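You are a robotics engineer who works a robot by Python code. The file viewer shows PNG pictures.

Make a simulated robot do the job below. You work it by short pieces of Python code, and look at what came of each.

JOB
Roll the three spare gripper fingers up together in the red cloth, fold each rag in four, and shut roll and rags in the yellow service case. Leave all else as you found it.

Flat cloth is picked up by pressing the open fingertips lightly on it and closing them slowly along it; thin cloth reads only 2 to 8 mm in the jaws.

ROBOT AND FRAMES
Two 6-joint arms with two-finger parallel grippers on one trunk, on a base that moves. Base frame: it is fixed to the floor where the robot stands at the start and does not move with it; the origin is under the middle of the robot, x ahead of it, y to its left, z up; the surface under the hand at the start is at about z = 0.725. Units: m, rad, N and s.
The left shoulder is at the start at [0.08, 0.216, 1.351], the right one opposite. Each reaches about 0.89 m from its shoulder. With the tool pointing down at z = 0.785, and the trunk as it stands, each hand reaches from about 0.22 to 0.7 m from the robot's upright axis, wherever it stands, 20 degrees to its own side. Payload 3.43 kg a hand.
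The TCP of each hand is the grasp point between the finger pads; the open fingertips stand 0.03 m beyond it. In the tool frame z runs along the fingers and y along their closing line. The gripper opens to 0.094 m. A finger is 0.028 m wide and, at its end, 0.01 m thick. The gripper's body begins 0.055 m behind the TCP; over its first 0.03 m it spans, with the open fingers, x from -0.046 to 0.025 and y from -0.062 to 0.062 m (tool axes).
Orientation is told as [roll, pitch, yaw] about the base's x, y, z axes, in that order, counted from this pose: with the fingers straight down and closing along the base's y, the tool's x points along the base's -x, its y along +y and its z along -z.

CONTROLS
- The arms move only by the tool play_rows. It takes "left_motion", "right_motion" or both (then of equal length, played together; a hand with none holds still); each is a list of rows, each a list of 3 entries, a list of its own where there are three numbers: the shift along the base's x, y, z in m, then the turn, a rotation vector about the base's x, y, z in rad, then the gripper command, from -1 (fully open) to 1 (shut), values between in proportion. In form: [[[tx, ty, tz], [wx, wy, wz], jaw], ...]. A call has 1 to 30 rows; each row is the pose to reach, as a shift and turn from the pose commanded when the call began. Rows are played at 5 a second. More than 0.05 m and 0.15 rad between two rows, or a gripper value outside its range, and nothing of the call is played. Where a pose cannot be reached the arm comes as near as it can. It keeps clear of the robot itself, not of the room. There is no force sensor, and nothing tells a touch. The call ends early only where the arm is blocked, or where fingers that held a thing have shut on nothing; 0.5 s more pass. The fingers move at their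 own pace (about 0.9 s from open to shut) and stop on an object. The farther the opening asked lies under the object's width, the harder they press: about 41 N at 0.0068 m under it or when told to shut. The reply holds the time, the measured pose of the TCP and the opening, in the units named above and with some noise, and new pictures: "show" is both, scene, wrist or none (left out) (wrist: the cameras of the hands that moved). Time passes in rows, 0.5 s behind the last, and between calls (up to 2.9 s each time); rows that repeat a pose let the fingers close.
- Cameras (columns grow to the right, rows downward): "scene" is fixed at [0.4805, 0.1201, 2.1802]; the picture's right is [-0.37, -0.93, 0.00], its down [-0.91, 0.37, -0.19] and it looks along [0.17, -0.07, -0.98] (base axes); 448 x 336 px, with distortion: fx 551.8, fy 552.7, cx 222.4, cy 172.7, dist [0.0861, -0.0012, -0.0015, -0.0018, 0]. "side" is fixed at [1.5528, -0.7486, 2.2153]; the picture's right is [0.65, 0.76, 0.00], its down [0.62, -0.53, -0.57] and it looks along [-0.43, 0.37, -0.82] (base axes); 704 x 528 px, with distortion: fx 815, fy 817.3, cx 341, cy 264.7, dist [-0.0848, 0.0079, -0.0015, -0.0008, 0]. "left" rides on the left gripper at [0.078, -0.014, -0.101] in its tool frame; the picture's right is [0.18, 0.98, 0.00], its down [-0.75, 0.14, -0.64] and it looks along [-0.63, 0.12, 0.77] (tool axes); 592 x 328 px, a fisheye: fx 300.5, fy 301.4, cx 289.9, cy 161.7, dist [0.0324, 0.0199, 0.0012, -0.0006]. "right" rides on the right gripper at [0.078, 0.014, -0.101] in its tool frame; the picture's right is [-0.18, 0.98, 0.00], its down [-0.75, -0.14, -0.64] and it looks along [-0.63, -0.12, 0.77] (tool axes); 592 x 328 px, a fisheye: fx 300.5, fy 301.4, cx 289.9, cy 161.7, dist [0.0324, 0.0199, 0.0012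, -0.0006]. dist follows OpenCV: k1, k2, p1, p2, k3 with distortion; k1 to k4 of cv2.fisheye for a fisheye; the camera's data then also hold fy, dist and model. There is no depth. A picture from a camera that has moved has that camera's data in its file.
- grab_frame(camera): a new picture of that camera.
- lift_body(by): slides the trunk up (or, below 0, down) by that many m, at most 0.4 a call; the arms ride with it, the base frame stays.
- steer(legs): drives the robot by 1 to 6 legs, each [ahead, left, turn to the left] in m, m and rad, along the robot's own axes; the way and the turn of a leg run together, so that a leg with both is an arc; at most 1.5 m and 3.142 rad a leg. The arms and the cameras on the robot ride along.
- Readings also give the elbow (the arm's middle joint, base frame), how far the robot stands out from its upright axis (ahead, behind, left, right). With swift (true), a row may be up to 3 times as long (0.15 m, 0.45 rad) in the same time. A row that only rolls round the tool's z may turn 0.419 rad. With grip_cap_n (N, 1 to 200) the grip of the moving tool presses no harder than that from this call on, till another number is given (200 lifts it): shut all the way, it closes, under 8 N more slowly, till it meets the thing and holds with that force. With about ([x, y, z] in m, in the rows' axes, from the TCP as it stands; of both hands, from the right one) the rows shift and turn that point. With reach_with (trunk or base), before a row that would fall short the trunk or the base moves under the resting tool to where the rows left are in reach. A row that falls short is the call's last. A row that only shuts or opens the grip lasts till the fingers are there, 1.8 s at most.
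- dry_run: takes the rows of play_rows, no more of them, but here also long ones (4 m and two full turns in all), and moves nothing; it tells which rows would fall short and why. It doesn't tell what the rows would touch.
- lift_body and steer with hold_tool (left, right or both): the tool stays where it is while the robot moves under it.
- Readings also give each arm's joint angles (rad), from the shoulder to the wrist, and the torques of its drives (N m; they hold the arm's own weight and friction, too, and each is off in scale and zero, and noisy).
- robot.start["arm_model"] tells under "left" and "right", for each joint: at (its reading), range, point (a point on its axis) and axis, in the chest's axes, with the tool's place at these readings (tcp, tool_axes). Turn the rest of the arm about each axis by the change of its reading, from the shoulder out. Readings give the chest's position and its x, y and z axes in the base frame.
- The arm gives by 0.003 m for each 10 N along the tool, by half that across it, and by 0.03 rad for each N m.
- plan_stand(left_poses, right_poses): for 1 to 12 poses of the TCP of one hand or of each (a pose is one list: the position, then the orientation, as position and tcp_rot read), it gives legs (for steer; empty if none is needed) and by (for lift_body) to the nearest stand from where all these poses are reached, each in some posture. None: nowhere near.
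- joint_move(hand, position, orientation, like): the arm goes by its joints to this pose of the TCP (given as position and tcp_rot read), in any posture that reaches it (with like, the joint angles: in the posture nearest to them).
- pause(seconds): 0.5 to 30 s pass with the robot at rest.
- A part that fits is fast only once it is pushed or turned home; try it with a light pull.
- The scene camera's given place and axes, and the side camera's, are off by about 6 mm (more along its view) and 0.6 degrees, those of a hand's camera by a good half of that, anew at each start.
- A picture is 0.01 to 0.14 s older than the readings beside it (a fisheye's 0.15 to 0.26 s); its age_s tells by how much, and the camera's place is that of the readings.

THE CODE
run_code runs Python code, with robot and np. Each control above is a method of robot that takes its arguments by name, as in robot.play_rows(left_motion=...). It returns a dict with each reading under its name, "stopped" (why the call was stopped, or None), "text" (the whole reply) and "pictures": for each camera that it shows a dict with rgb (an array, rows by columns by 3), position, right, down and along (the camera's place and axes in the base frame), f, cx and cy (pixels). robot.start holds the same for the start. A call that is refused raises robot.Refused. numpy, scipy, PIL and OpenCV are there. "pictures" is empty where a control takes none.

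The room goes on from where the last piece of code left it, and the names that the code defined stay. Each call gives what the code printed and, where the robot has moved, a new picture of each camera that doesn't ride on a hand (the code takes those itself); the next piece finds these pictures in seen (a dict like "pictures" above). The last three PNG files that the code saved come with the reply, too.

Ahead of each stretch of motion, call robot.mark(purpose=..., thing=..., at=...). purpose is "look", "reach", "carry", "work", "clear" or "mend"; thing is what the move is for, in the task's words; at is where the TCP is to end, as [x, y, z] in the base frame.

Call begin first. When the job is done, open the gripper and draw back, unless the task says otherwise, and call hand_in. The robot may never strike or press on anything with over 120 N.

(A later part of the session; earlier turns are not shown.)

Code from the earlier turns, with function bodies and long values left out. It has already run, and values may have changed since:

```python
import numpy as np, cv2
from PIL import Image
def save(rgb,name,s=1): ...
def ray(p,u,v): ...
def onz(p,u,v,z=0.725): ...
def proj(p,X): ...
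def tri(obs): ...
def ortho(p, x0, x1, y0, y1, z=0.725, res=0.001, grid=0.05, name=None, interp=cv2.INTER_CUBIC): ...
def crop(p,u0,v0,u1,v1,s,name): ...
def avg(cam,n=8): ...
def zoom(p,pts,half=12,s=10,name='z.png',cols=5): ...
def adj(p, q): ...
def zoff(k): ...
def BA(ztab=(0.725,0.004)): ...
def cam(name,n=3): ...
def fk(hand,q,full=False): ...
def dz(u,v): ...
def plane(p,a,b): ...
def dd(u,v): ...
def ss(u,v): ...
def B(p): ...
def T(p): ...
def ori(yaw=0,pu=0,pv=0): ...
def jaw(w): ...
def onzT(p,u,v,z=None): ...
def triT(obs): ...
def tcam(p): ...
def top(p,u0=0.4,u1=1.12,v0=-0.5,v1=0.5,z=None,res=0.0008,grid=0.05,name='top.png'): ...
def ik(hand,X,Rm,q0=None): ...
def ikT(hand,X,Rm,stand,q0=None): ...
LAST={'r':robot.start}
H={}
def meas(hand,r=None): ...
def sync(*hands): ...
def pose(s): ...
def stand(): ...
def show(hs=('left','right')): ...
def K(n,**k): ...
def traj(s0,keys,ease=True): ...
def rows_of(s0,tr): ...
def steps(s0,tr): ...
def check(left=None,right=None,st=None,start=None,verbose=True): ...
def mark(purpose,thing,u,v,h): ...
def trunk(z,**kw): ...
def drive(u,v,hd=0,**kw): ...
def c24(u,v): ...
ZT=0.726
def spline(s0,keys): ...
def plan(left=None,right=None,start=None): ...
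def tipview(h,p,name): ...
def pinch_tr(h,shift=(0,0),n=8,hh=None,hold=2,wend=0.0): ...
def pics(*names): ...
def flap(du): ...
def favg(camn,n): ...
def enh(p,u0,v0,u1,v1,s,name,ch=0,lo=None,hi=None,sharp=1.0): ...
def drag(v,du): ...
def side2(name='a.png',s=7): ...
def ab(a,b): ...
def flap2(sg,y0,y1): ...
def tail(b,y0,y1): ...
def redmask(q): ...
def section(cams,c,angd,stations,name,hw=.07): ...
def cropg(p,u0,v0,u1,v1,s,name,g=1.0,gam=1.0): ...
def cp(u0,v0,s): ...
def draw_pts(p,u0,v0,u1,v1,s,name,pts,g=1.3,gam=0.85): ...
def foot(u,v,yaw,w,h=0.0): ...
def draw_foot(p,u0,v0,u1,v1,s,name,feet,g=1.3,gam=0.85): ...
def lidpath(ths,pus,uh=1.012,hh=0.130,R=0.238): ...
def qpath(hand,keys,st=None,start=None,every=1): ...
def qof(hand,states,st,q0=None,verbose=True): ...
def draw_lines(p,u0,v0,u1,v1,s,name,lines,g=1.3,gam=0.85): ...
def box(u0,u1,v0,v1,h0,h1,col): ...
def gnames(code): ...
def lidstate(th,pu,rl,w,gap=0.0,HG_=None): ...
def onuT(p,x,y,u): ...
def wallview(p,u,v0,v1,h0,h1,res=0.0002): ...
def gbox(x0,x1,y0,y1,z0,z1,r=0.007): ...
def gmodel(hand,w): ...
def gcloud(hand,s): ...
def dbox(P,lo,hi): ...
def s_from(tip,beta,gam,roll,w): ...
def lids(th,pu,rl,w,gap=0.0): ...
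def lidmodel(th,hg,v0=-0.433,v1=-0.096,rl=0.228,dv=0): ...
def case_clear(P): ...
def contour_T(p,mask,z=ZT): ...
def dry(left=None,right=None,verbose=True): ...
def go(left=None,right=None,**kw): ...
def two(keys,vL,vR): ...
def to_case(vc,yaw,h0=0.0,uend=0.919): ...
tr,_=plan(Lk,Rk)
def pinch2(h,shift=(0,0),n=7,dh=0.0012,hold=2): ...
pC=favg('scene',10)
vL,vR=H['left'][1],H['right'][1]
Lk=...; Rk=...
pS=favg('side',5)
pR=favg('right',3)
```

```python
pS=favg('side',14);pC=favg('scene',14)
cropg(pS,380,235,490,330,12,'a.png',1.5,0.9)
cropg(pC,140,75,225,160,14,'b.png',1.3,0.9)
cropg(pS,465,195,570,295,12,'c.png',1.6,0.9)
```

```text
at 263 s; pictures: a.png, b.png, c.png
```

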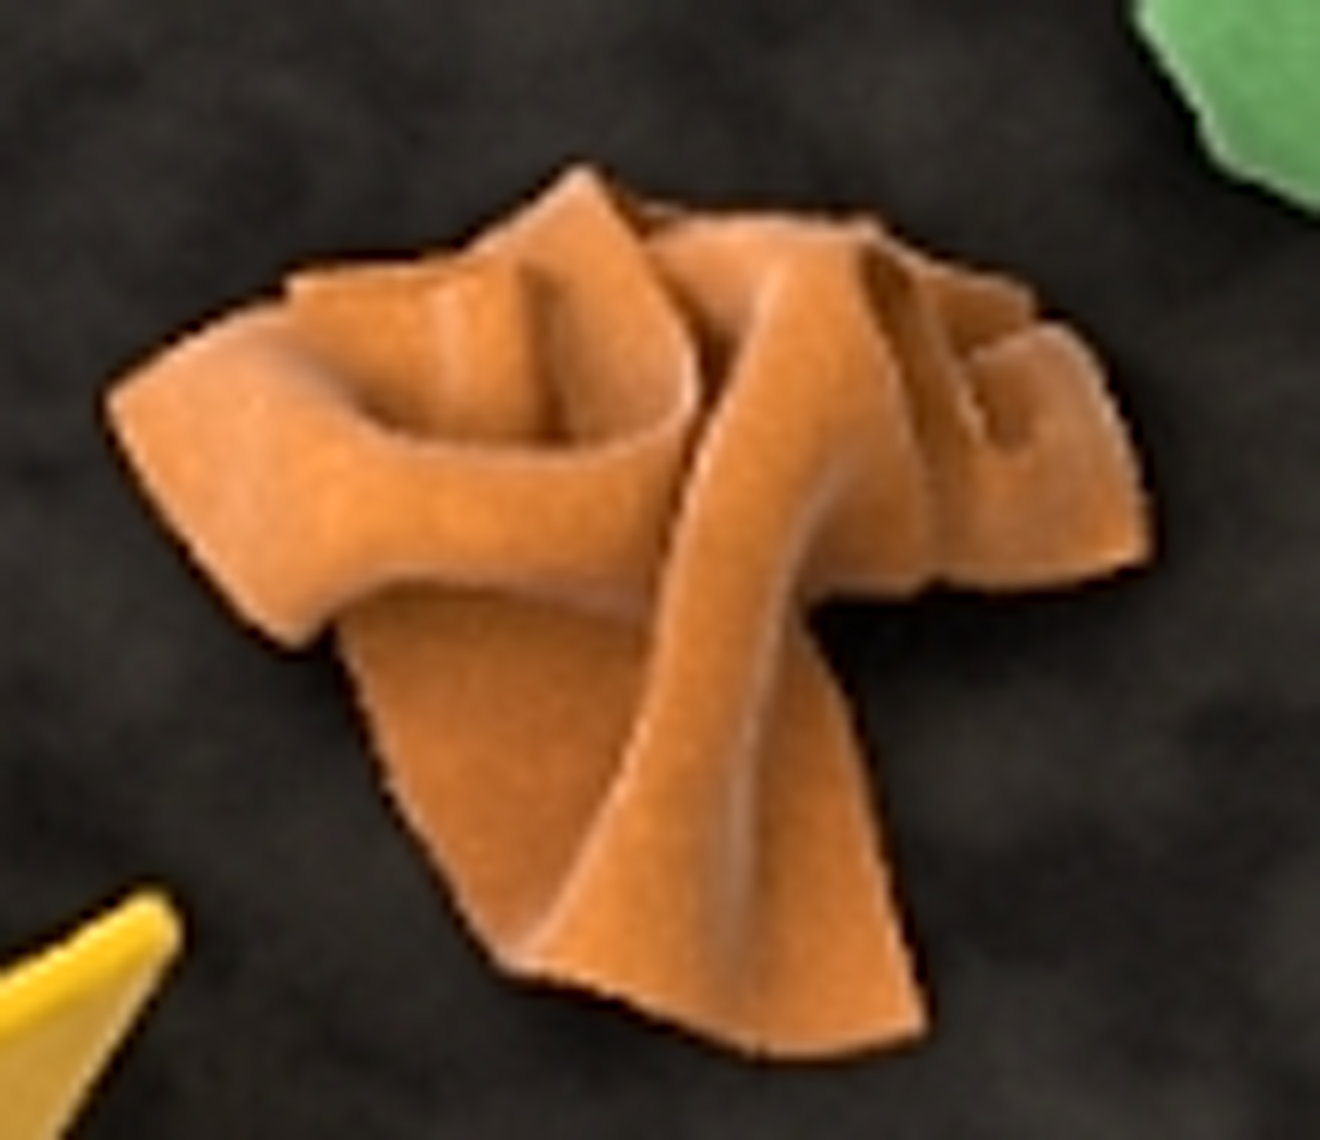

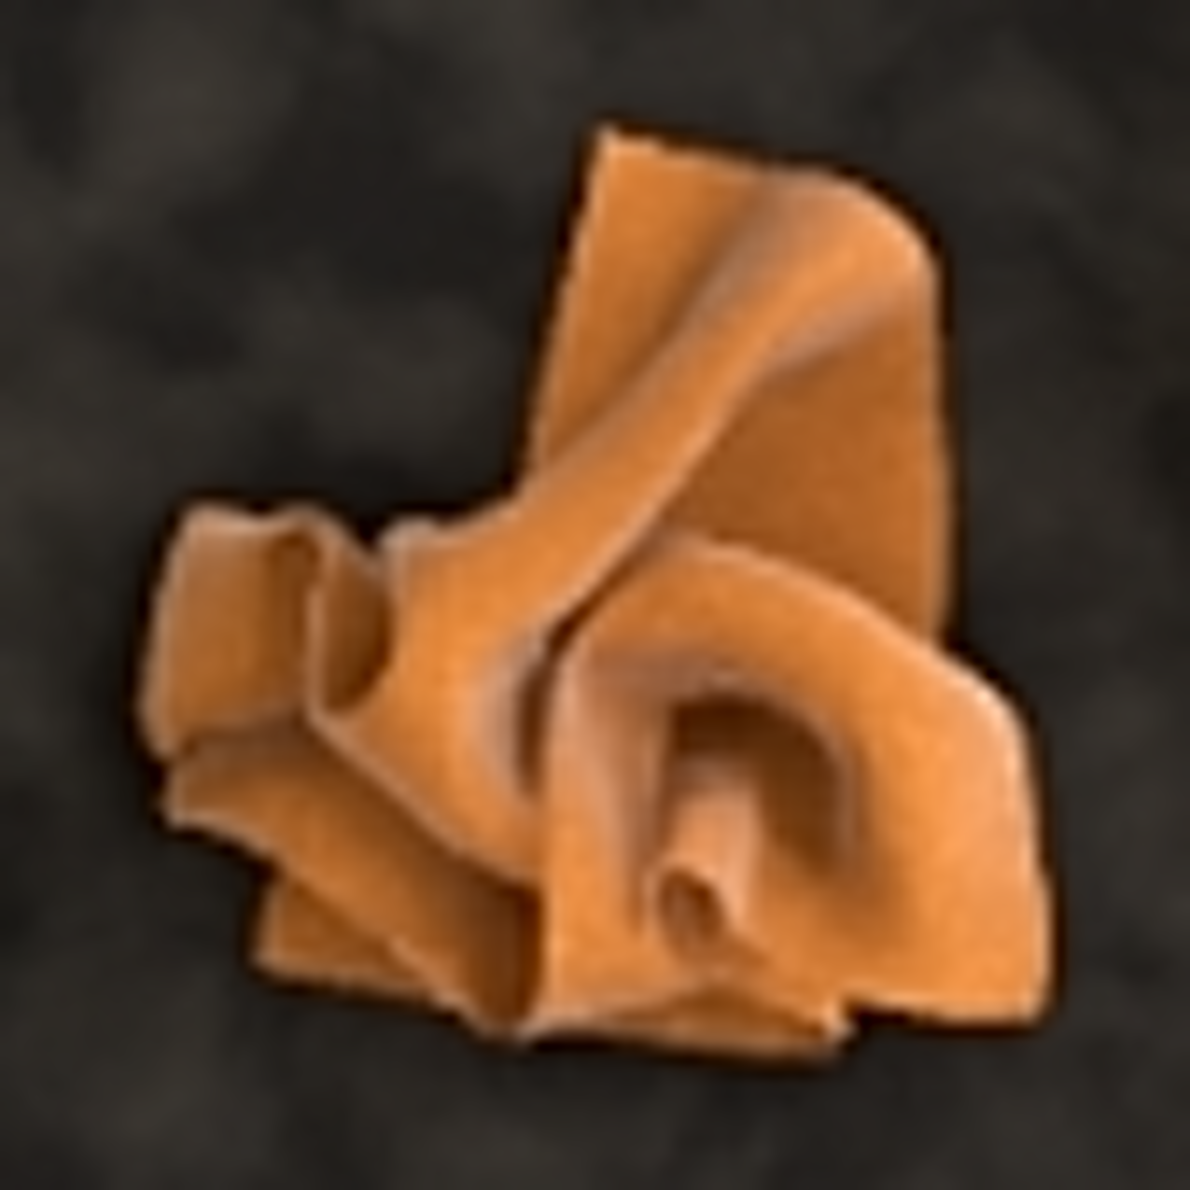

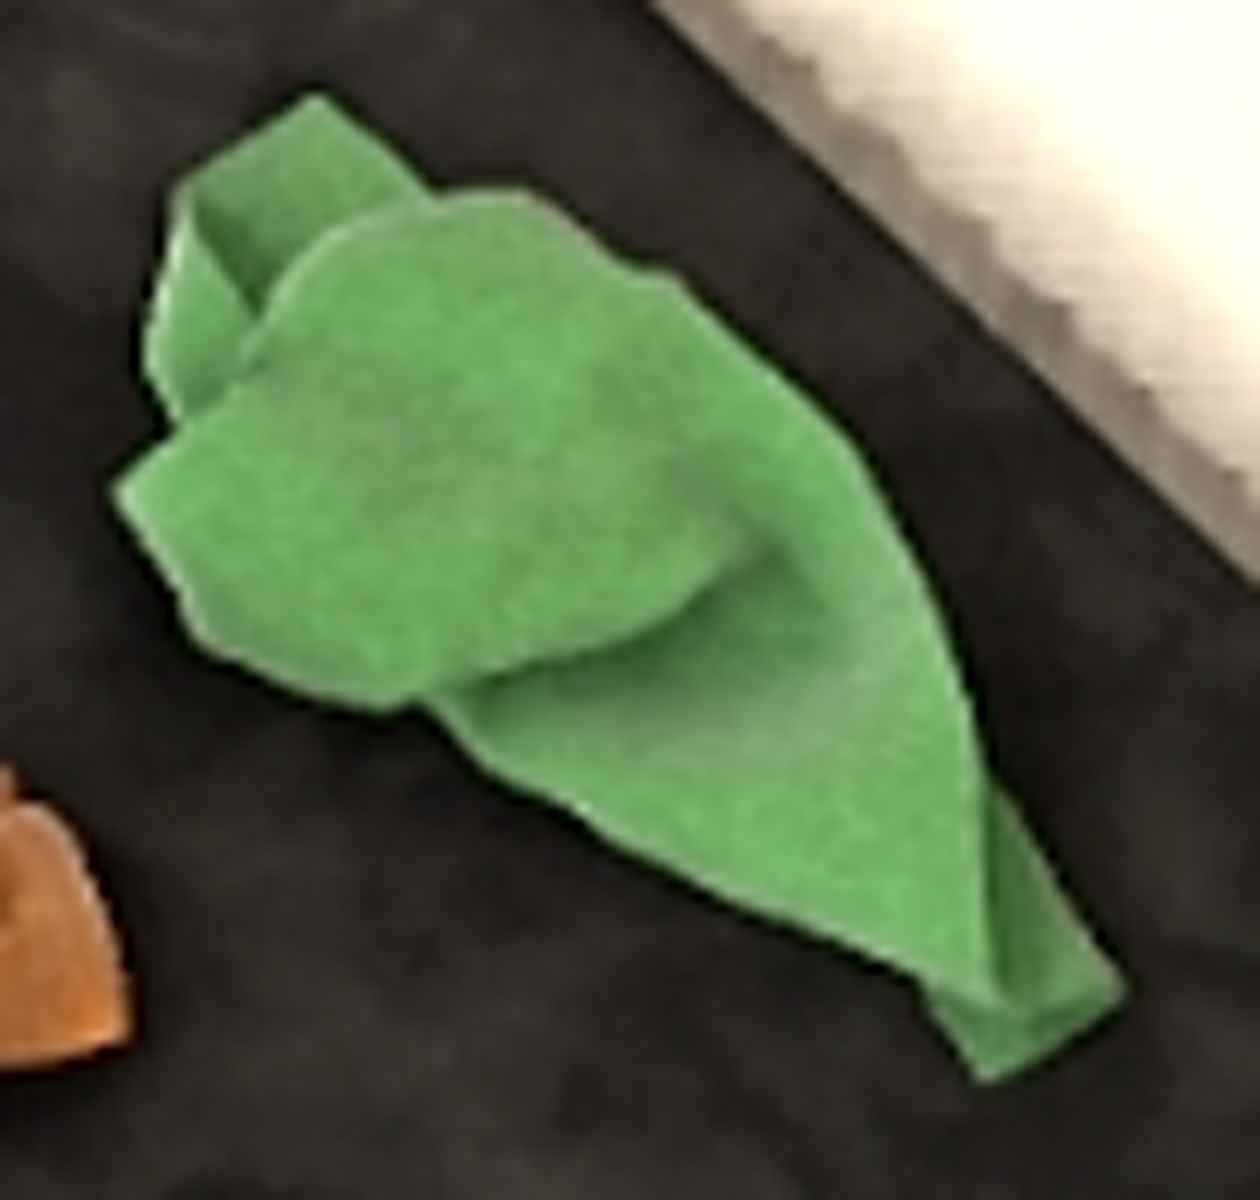

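```python
import inspect
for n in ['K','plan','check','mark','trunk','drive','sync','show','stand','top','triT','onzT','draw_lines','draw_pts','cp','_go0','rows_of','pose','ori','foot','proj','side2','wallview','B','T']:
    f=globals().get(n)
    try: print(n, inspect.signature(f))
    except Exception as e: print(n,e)
pS=favg('side',6);pC=favg('scene',6)
cropg(pS,0,0,704,528,2,'s.png',1.2,0.85)
cropg(pC,0,0,448,336,3,'c.png',1.2,0.85)
print(LAST['r']['text'][:1500])
```

```text
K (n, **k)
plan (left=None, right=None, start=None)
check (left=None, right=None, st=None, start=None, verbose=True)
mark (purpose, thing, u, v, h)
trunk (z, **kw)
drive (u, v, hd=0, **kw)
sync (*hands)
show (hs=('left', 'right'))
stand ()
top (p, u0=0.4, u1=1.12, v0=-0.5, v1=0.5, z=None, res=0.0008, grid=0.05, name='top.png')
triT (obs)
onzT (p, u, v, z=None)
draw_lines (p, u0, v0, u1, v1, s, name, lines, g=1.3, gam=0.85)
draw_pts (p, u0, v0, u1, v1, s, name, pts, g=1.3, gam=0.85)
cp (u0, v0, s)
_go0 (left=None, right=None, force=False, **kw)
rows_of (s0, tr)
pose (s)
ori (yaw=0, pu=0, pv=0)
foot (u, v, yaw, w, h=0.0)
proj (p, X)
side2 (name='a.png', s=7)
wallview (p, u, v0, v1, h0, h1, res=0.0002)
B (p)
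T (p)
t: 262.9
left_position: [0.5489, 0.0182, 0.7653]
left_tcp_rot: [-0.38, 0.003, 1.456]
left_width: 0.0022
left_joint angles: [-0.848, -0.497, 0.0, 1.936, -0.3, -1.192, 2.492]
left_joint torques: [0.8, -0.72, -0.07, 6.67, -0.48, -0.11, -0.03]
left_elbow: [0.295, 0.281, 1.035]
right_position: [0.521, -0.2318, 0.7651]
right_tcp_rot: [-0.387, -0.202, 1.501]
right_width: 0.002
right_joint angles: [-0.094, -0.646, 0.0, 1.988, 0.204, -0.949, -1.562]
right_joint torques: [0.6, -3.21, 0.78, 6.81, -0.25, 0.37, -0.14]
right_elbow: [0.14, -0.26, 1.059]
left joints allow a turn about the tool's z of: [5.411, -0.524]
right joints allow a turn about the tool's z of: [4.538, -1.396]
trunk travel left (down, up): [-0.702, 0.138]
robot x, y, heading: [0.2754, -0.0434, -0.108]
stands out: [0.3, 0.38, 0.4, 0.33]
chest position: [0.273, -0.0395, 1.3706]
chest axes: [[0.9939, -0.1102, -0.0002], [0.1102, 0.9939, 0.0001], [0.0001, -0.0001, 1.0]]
at 263 s; pictures: s.png, c.png
```

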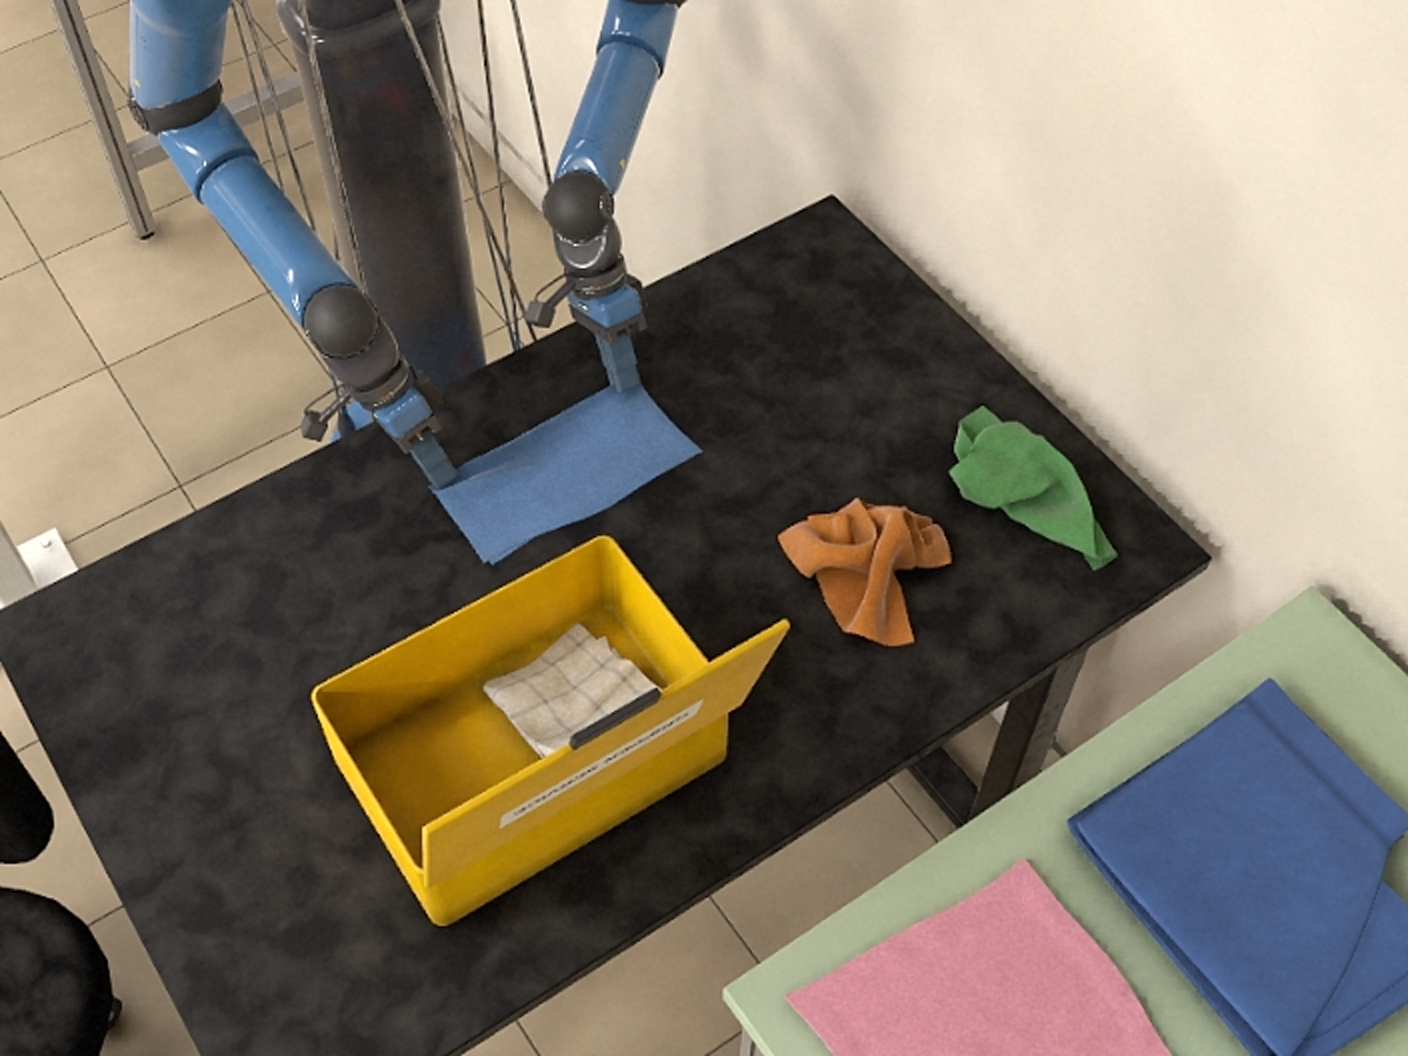

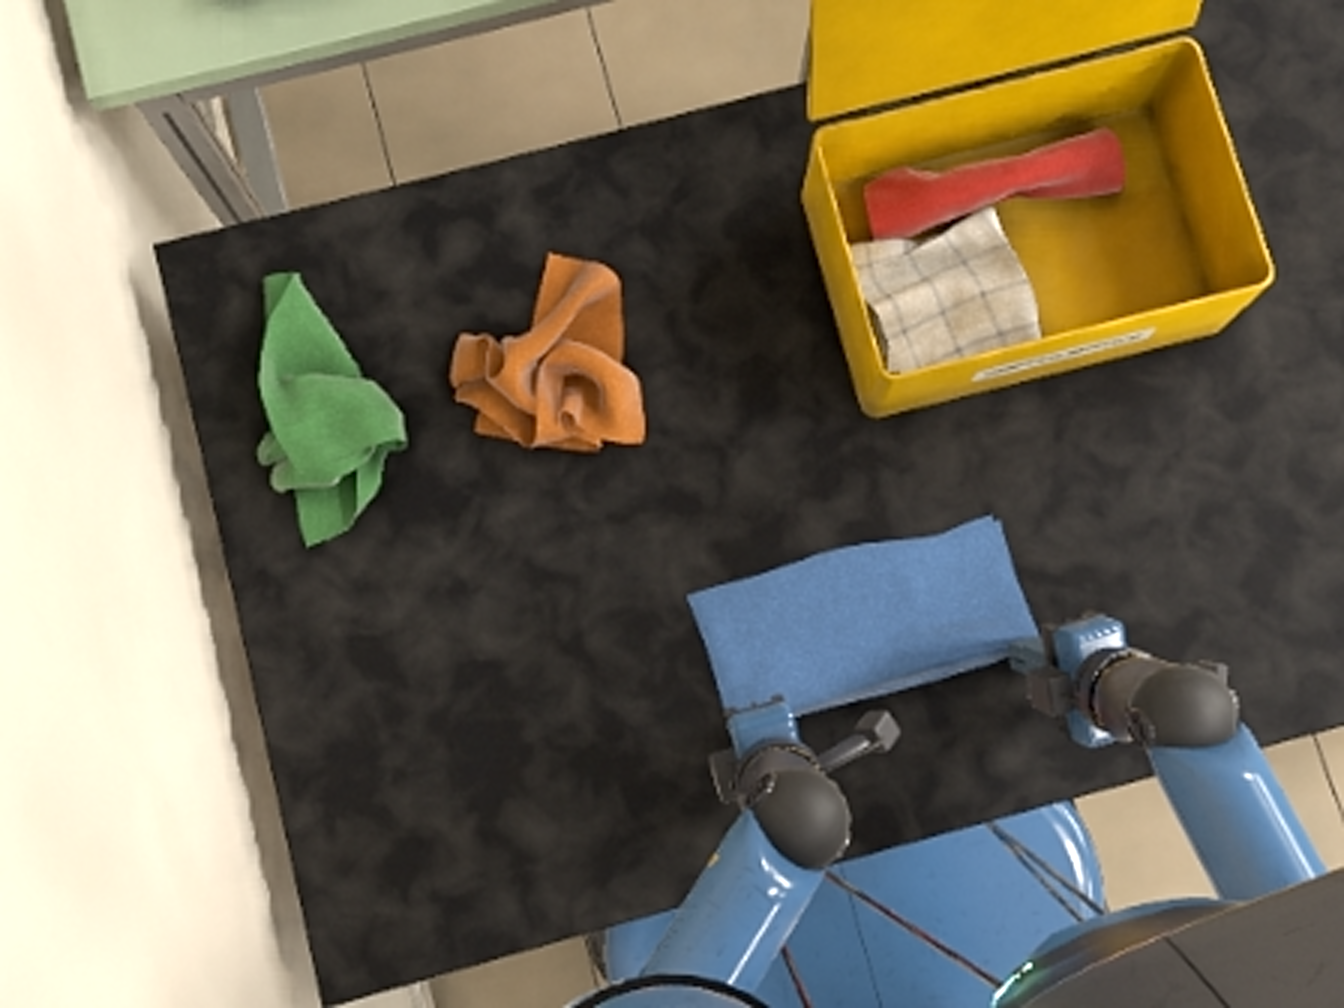

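```python
pS=favg('side',16);pC=favg('scene',16)
cropg(pS,380,235,490,330,11,'a.png',1.45,0.9)
cropg(pC,140,75,225,160,12,'b.png',1.25,1.0)
top(pC,0.5,0.75,-0.25,0.15,z=0.728,res=0.0004,name='top.png')
```

```text
at 263 s; pictures: a.png, b.png, top.png
```

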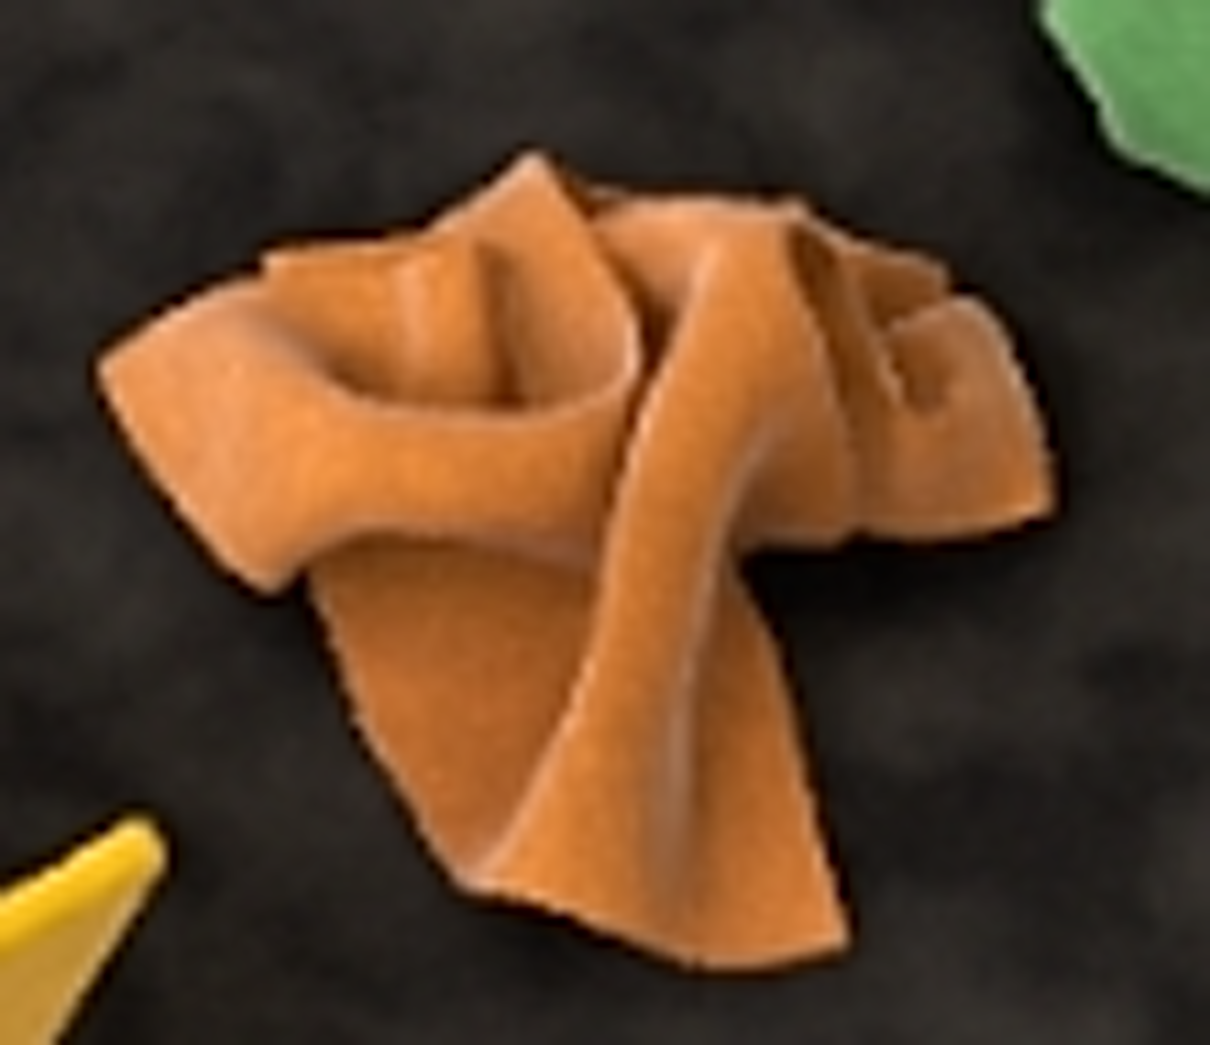

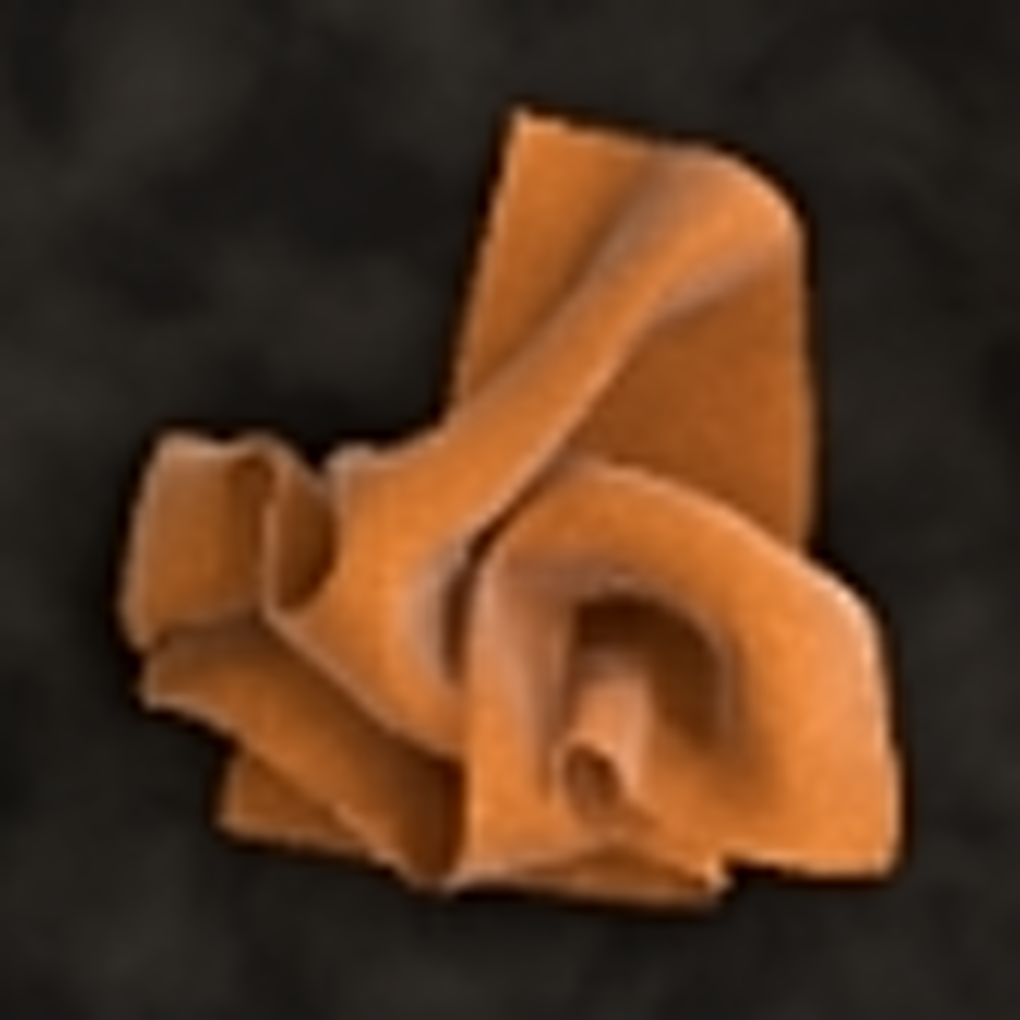

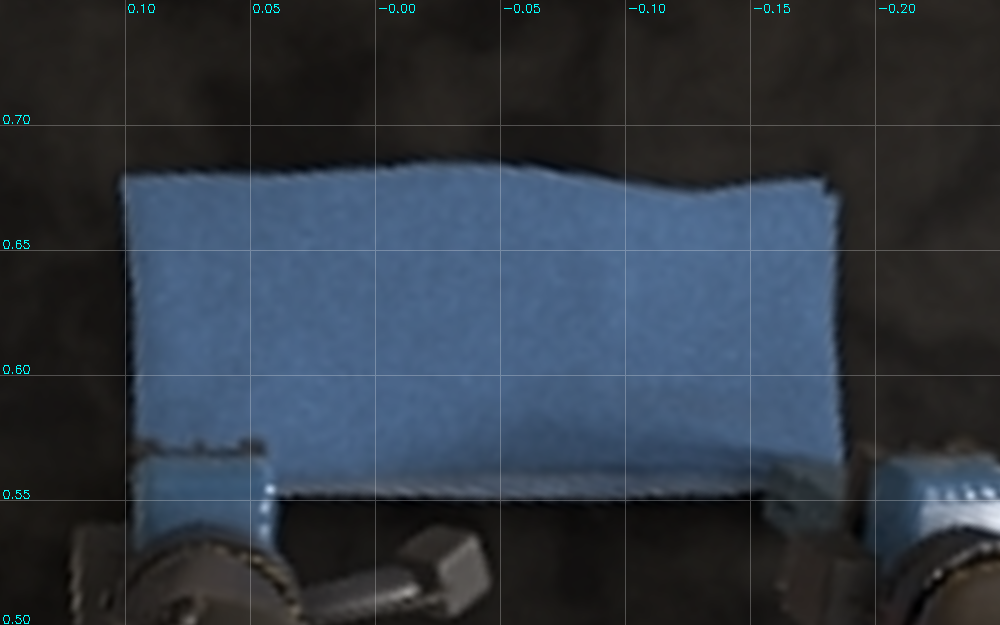

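```python
rel=[K(3,u=0.548,h=0.011,w=0.024,pu=19),K(2,u=0.535,h=0.02,pu=15)]
Rk=rel+[K(2,u=0.545,v=-0.16,h=0.048,yaw=78,pu=11,pv=8,w=0.036),K(8,u=0.61,v=-0.058,h=0.035,yaw=12,pu=2,pv=0),K(2,u=0.614,v=-0.0435,h=0.012,yaw=0,pu=0)]
Lk=rel+[K(2,u=0.55,v=0.092,h=0.055,yaw=80,pu=15,w=0.03),K(10,u=0.78,v=0.185,h=0.11,yaw=5,pu=15)]
print(check(Lk,Rk));print(dry(Lk,Rk))
```

```text
left rows 19 step 0.029 0.143 unreach [] 0.0 elbowq 1.82..2.13 wristq -1.59 roll 0.14..2.50 elbow zmin 1.01 vmax 0.31
right rows 19 step 0.018 0.142 unreach [] 0.0 elbowq 1.69..2.12 wristq -1.62 roll -1.58..0.61 elbow zmin 1.01 vmax -0.23
True
dry: every row is in reach
True
at 263 s; pictures: scene, side
```

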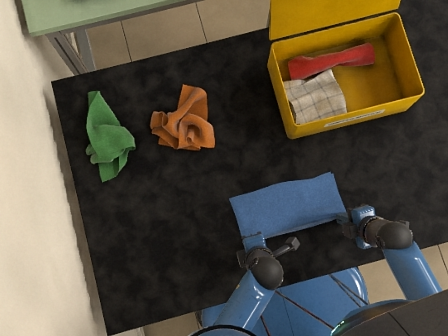

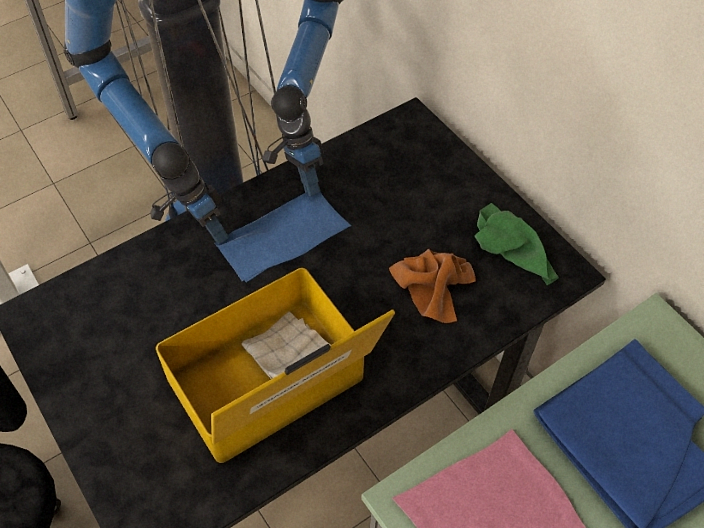

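```python
mark('reach','blue rag',0.614,-0.0435,0.012)
go(Lk,Rk)
show()
pS=favg('side',4);pC=favg('scene',4)
pR=robot.grab_frame(camera='right')['pictures']['right']
Image.fromarray(np.asarray(pR['rgb'])).resize((1184,656),Image.BICUBIC).save('r.png')
pL=favg('left',6)
cropg(pL,0,0,592,328,2,'l.png',1.2,0.9)
draw_foot(pS,190,170,370,300,6,'a.png',[(0.614,-0.0435,0,0.036,0.002)])
```

```text
left meas [0.7805, 0.1861, 0.1103, 4.9, 14.8, 0.1, 0.03] err mm [0.5 1.1 0.3] tq [-0.26, 8.56, -0.13, 7.67, -0.1, 0.35, 0.06]
right meas [0.6138, -0.0431, 0.0114, -0.2, -0.0, 0.0, 0.0357] err mm [-0.2  0.4 -0.6] tq [0.63, 5.85, 0.75, 6.43, -0.25, 0.05, -0.12]
t 267.2 stand [ 0.276 -0.009 -0.027  1.371] stopped None
left meas [0.7805, 0.1861, 0.1103, 4.9, 14.8, 0.1, 0.03] err mm [0.5 1.1 0.3] tq [-0.26, 8.56, -0.13, 7.67, -0.1, 0.35, 0.06]
right meas [0.6138, -0.0431, 0.0114, -0.2, -0.0, 0.0, 0.0357] err mm [-0.2  0.4 -0.6] tq [0.63, 5.85, 0.75, 6.43, -0.25, 0.05, -0.12]
t 267.2 stand [ 0.276 -0.009 -0.027  1.371] stopped None
at 267 s; pictures: scene, side, r.png, l.png, a.png
```

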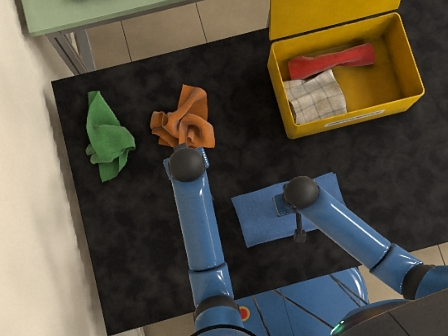

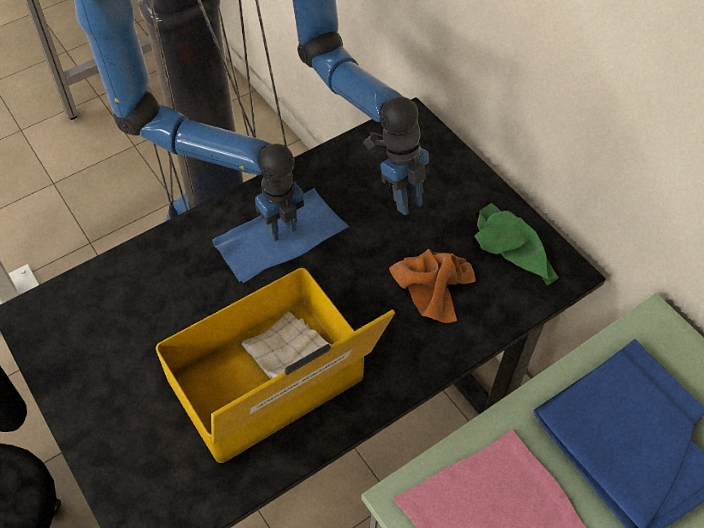

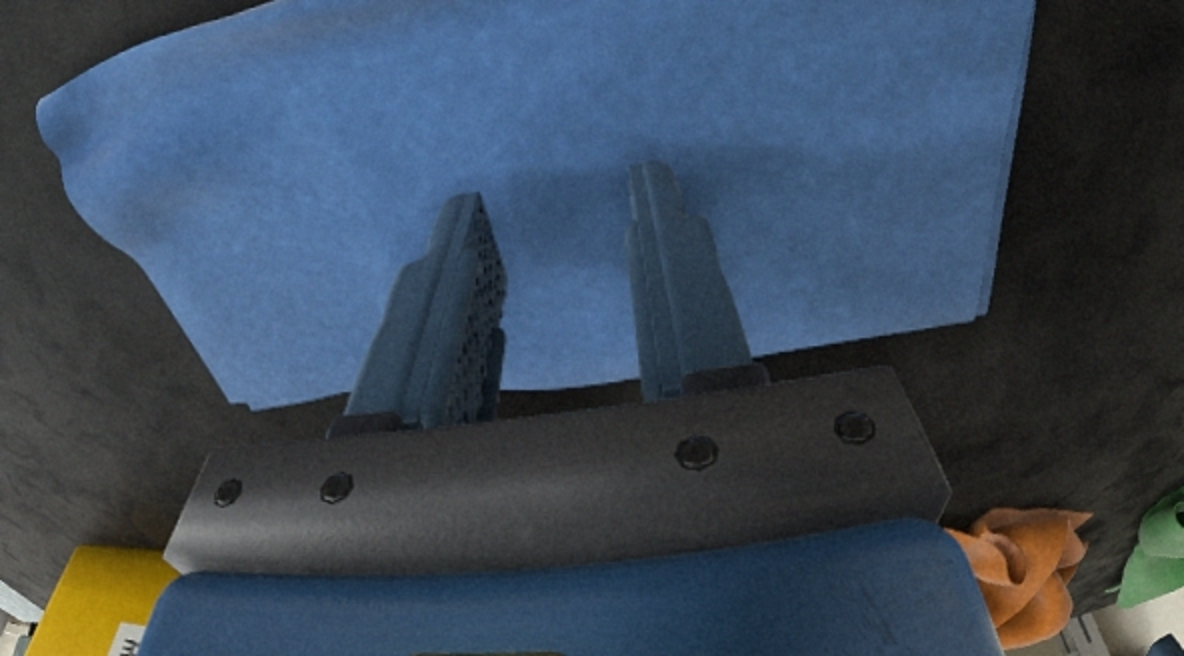

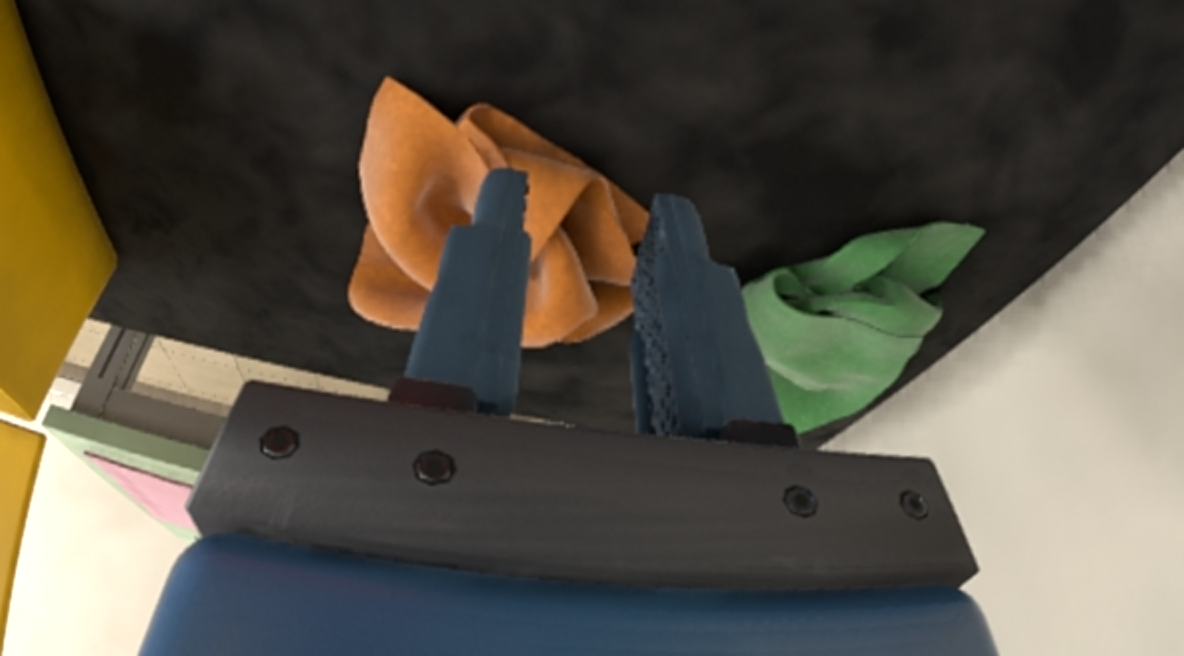

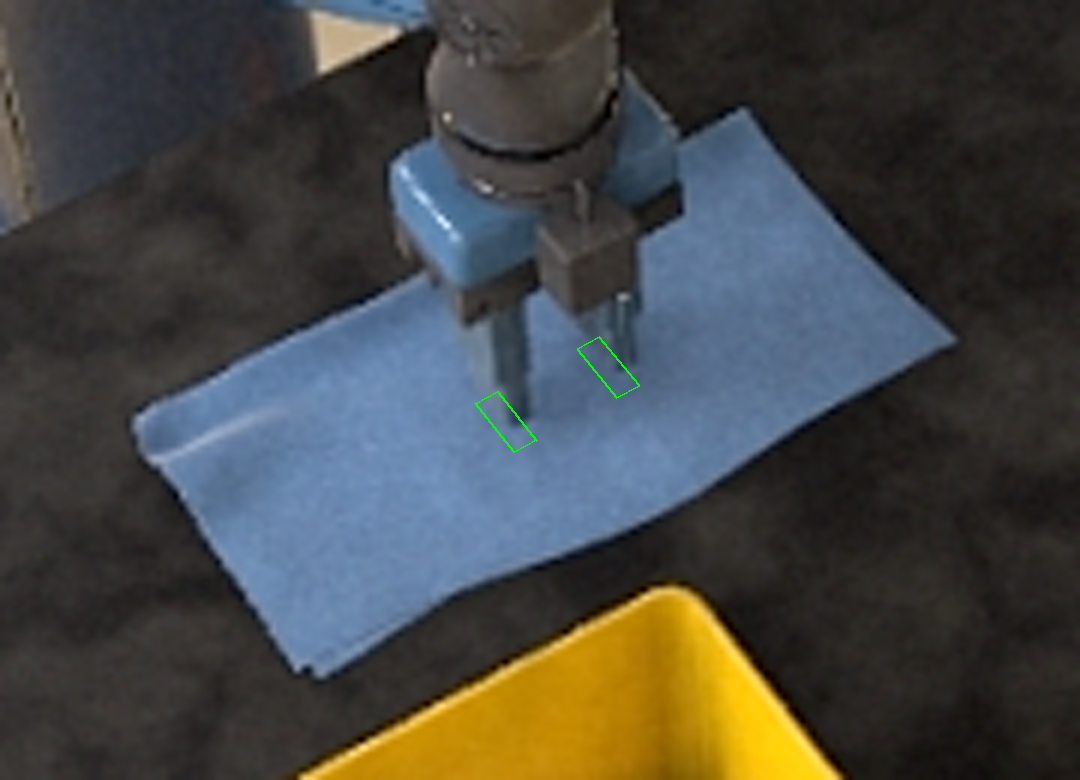

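```python
c=cp(190,170,6)
for xy,z in [((748,108),0.730),((957,340),0.728),((318,680),0.728),((297,668),0.728),((135,425),0.732)]:
    print(np.round(onzT(pS,*c(*xy),z),4))
pL0=pL
top(pC,0.5,0.75,-0.25,0.15,z=0.728,res=0.0004,name='top.png')
```

```text
[0.537  0.0939 0.73  ]
[0.6783 0.0971 0.728 ]
[ 0.6756 -0.1853  0.728 ]
[ 0.6667 -0.189   0.728 ]
[ 0.5386 -0.1849  0.732 ]
at 267 s; pictures: top.png
```

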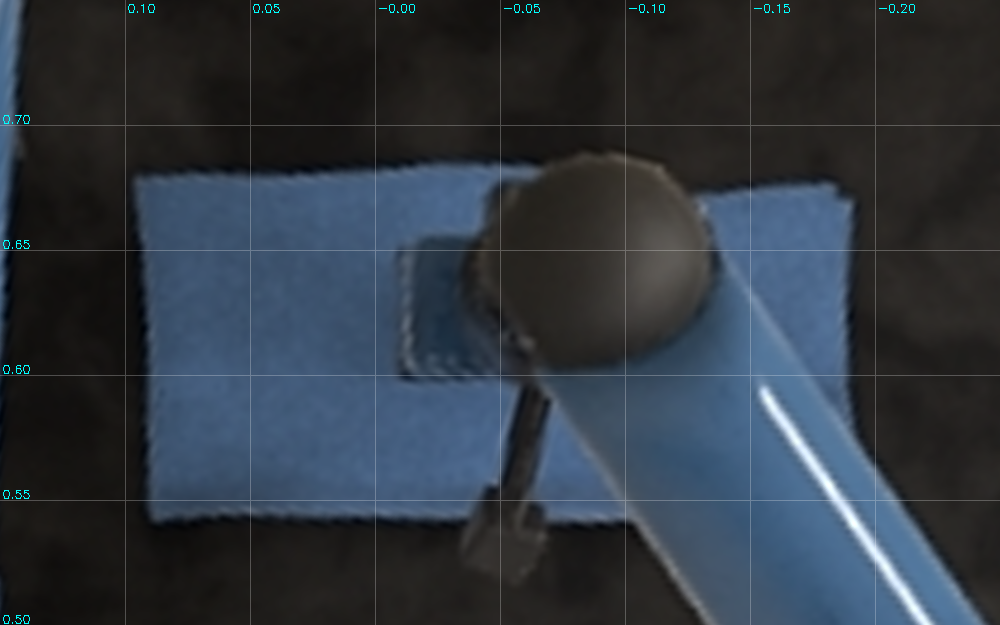

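```python
pR=favg('right',4)
for xy in [(987,314),(1035,2),(1012,150),(229,402),(252,411),(140,262),(38,108)]:
    print(xy,np.round(onzT(pR,xy[0]/2-.25,xy[1]/2-.25,0.729),4))
```

```text
(987, 314) [0.6803 0.0975 0.729 ]
(1035, 2) [0.5715 0.0919 0.729 ]
(1012, 150) [0.6155 0.0915 0.729 ]
(229, 402) [ 0.6697 -0.1927  0.729 ]
(252, 411) [ 0.6761 -0.1848  0.729 ]
(140, 262) [ 0.601  -0.1884  0.729 ]
(38, 108) [ 0.54   -0.1933  0.729 ]
at 267 s; pictures: none, as the robot has not moved
```

```python
mark('reach','blue rag',0.61,-0.048,-0.001)
go(None,[K(1,u=0.61,v=-0.048,h=0.005),K(2,h=-0.001)])
go(None,pinch2('right',(0,0),n=7,dh=0.0008))
pR=favg('right',2);cropg(pR,0,0,592,328,2,'r.png',1.1,0.9)
pS=favg('side',3);cropg(pS,190,170,370,300,6,'a.png',1.3,0.85)
```

```text
right meas [0.6106, -0.0475, 0.0011, -0.2, 0.1, 0.1, 0.0357] err mm [0.6 0.5 2.1] tq [-0.38, 3.38, 0.68, 3.93, -0.16, 0.35, -0.07]
t 268.1 stand [ 0.275 -0.009 -0.027  1.371] stopped None
right meas [0.6105, -0.0474, 0.0012, -0.1, -0.0, -0.1, 0.003] err mm [0.5 0.6 1.4] tq [0.2, 3.12, 0.66, 4.71, -0.19, -0.23, -0.09]
t 272.2 stand [ 0.275 -0.009 -0.027  1.371] stopped None
at 272 s; pictures: scene, side, r.png, a.png
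```

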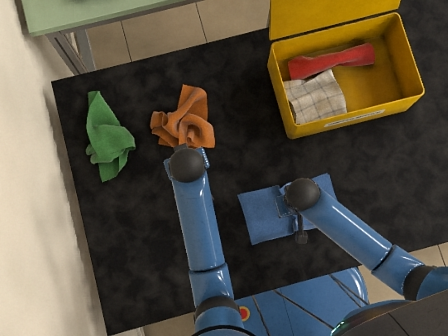

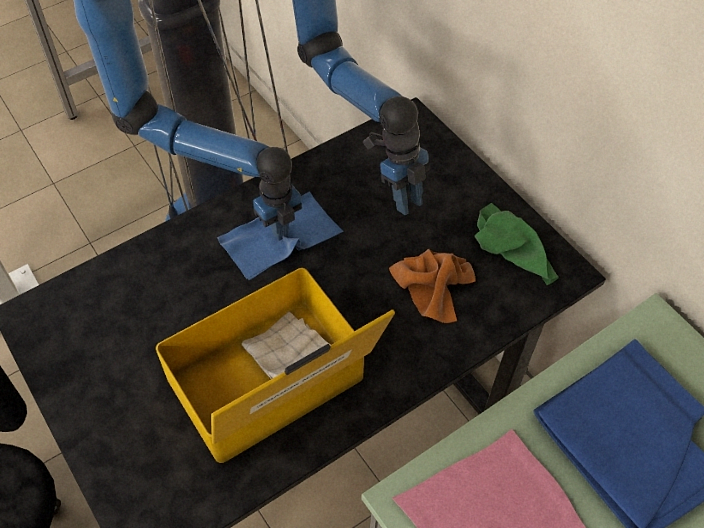

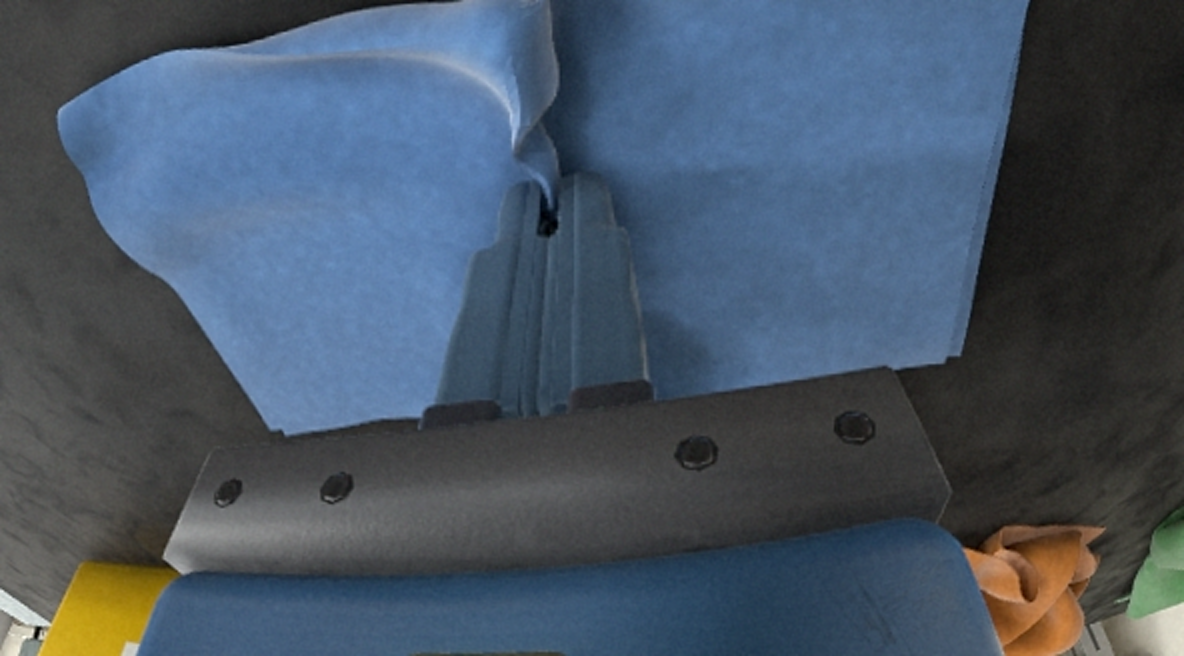

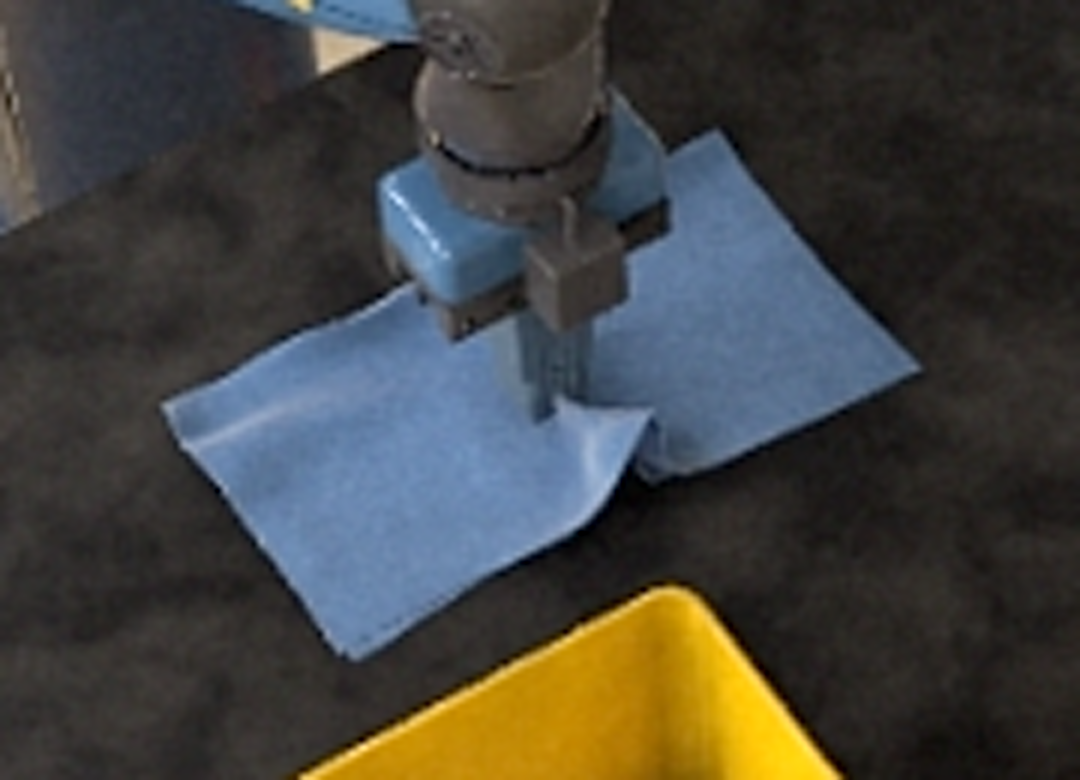

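```python
mark('work','blue rag',0.63,-0.065,0.16)
go(None,[K(2,h=0.02),K(5,u=0.615,h=0.11,pu=5),K(3,u=0.63,v=-0.065,h=0.16,pu=11)])
pR=favg('right',2);cropg(pR,0,0,592,328,2,'r.png',1.1,0.9)
pS=favg('side',3);cropg(pS,190,130,370,300,6,'a.png',1.3,0.85)
pL=favg('left',3);cropg(pL,0,0,592,328,2,'l.png',1.2,0.9)
```

```text
right meas [0.6305, -0.0647, 0.1593, -0.0, 10.8, -0.0, 0.003] err mm [ 0.5  0.3 -0.7] tq [-0.34, 4.85, 0.86, 7.1, -0.37, 0.11, -0.05]
t 274.7 stand [ 0.276 -0.009 -0.027  1.371] stopped None
at 276 s; pictures: scene, side, r.png, a.png, l.png
```

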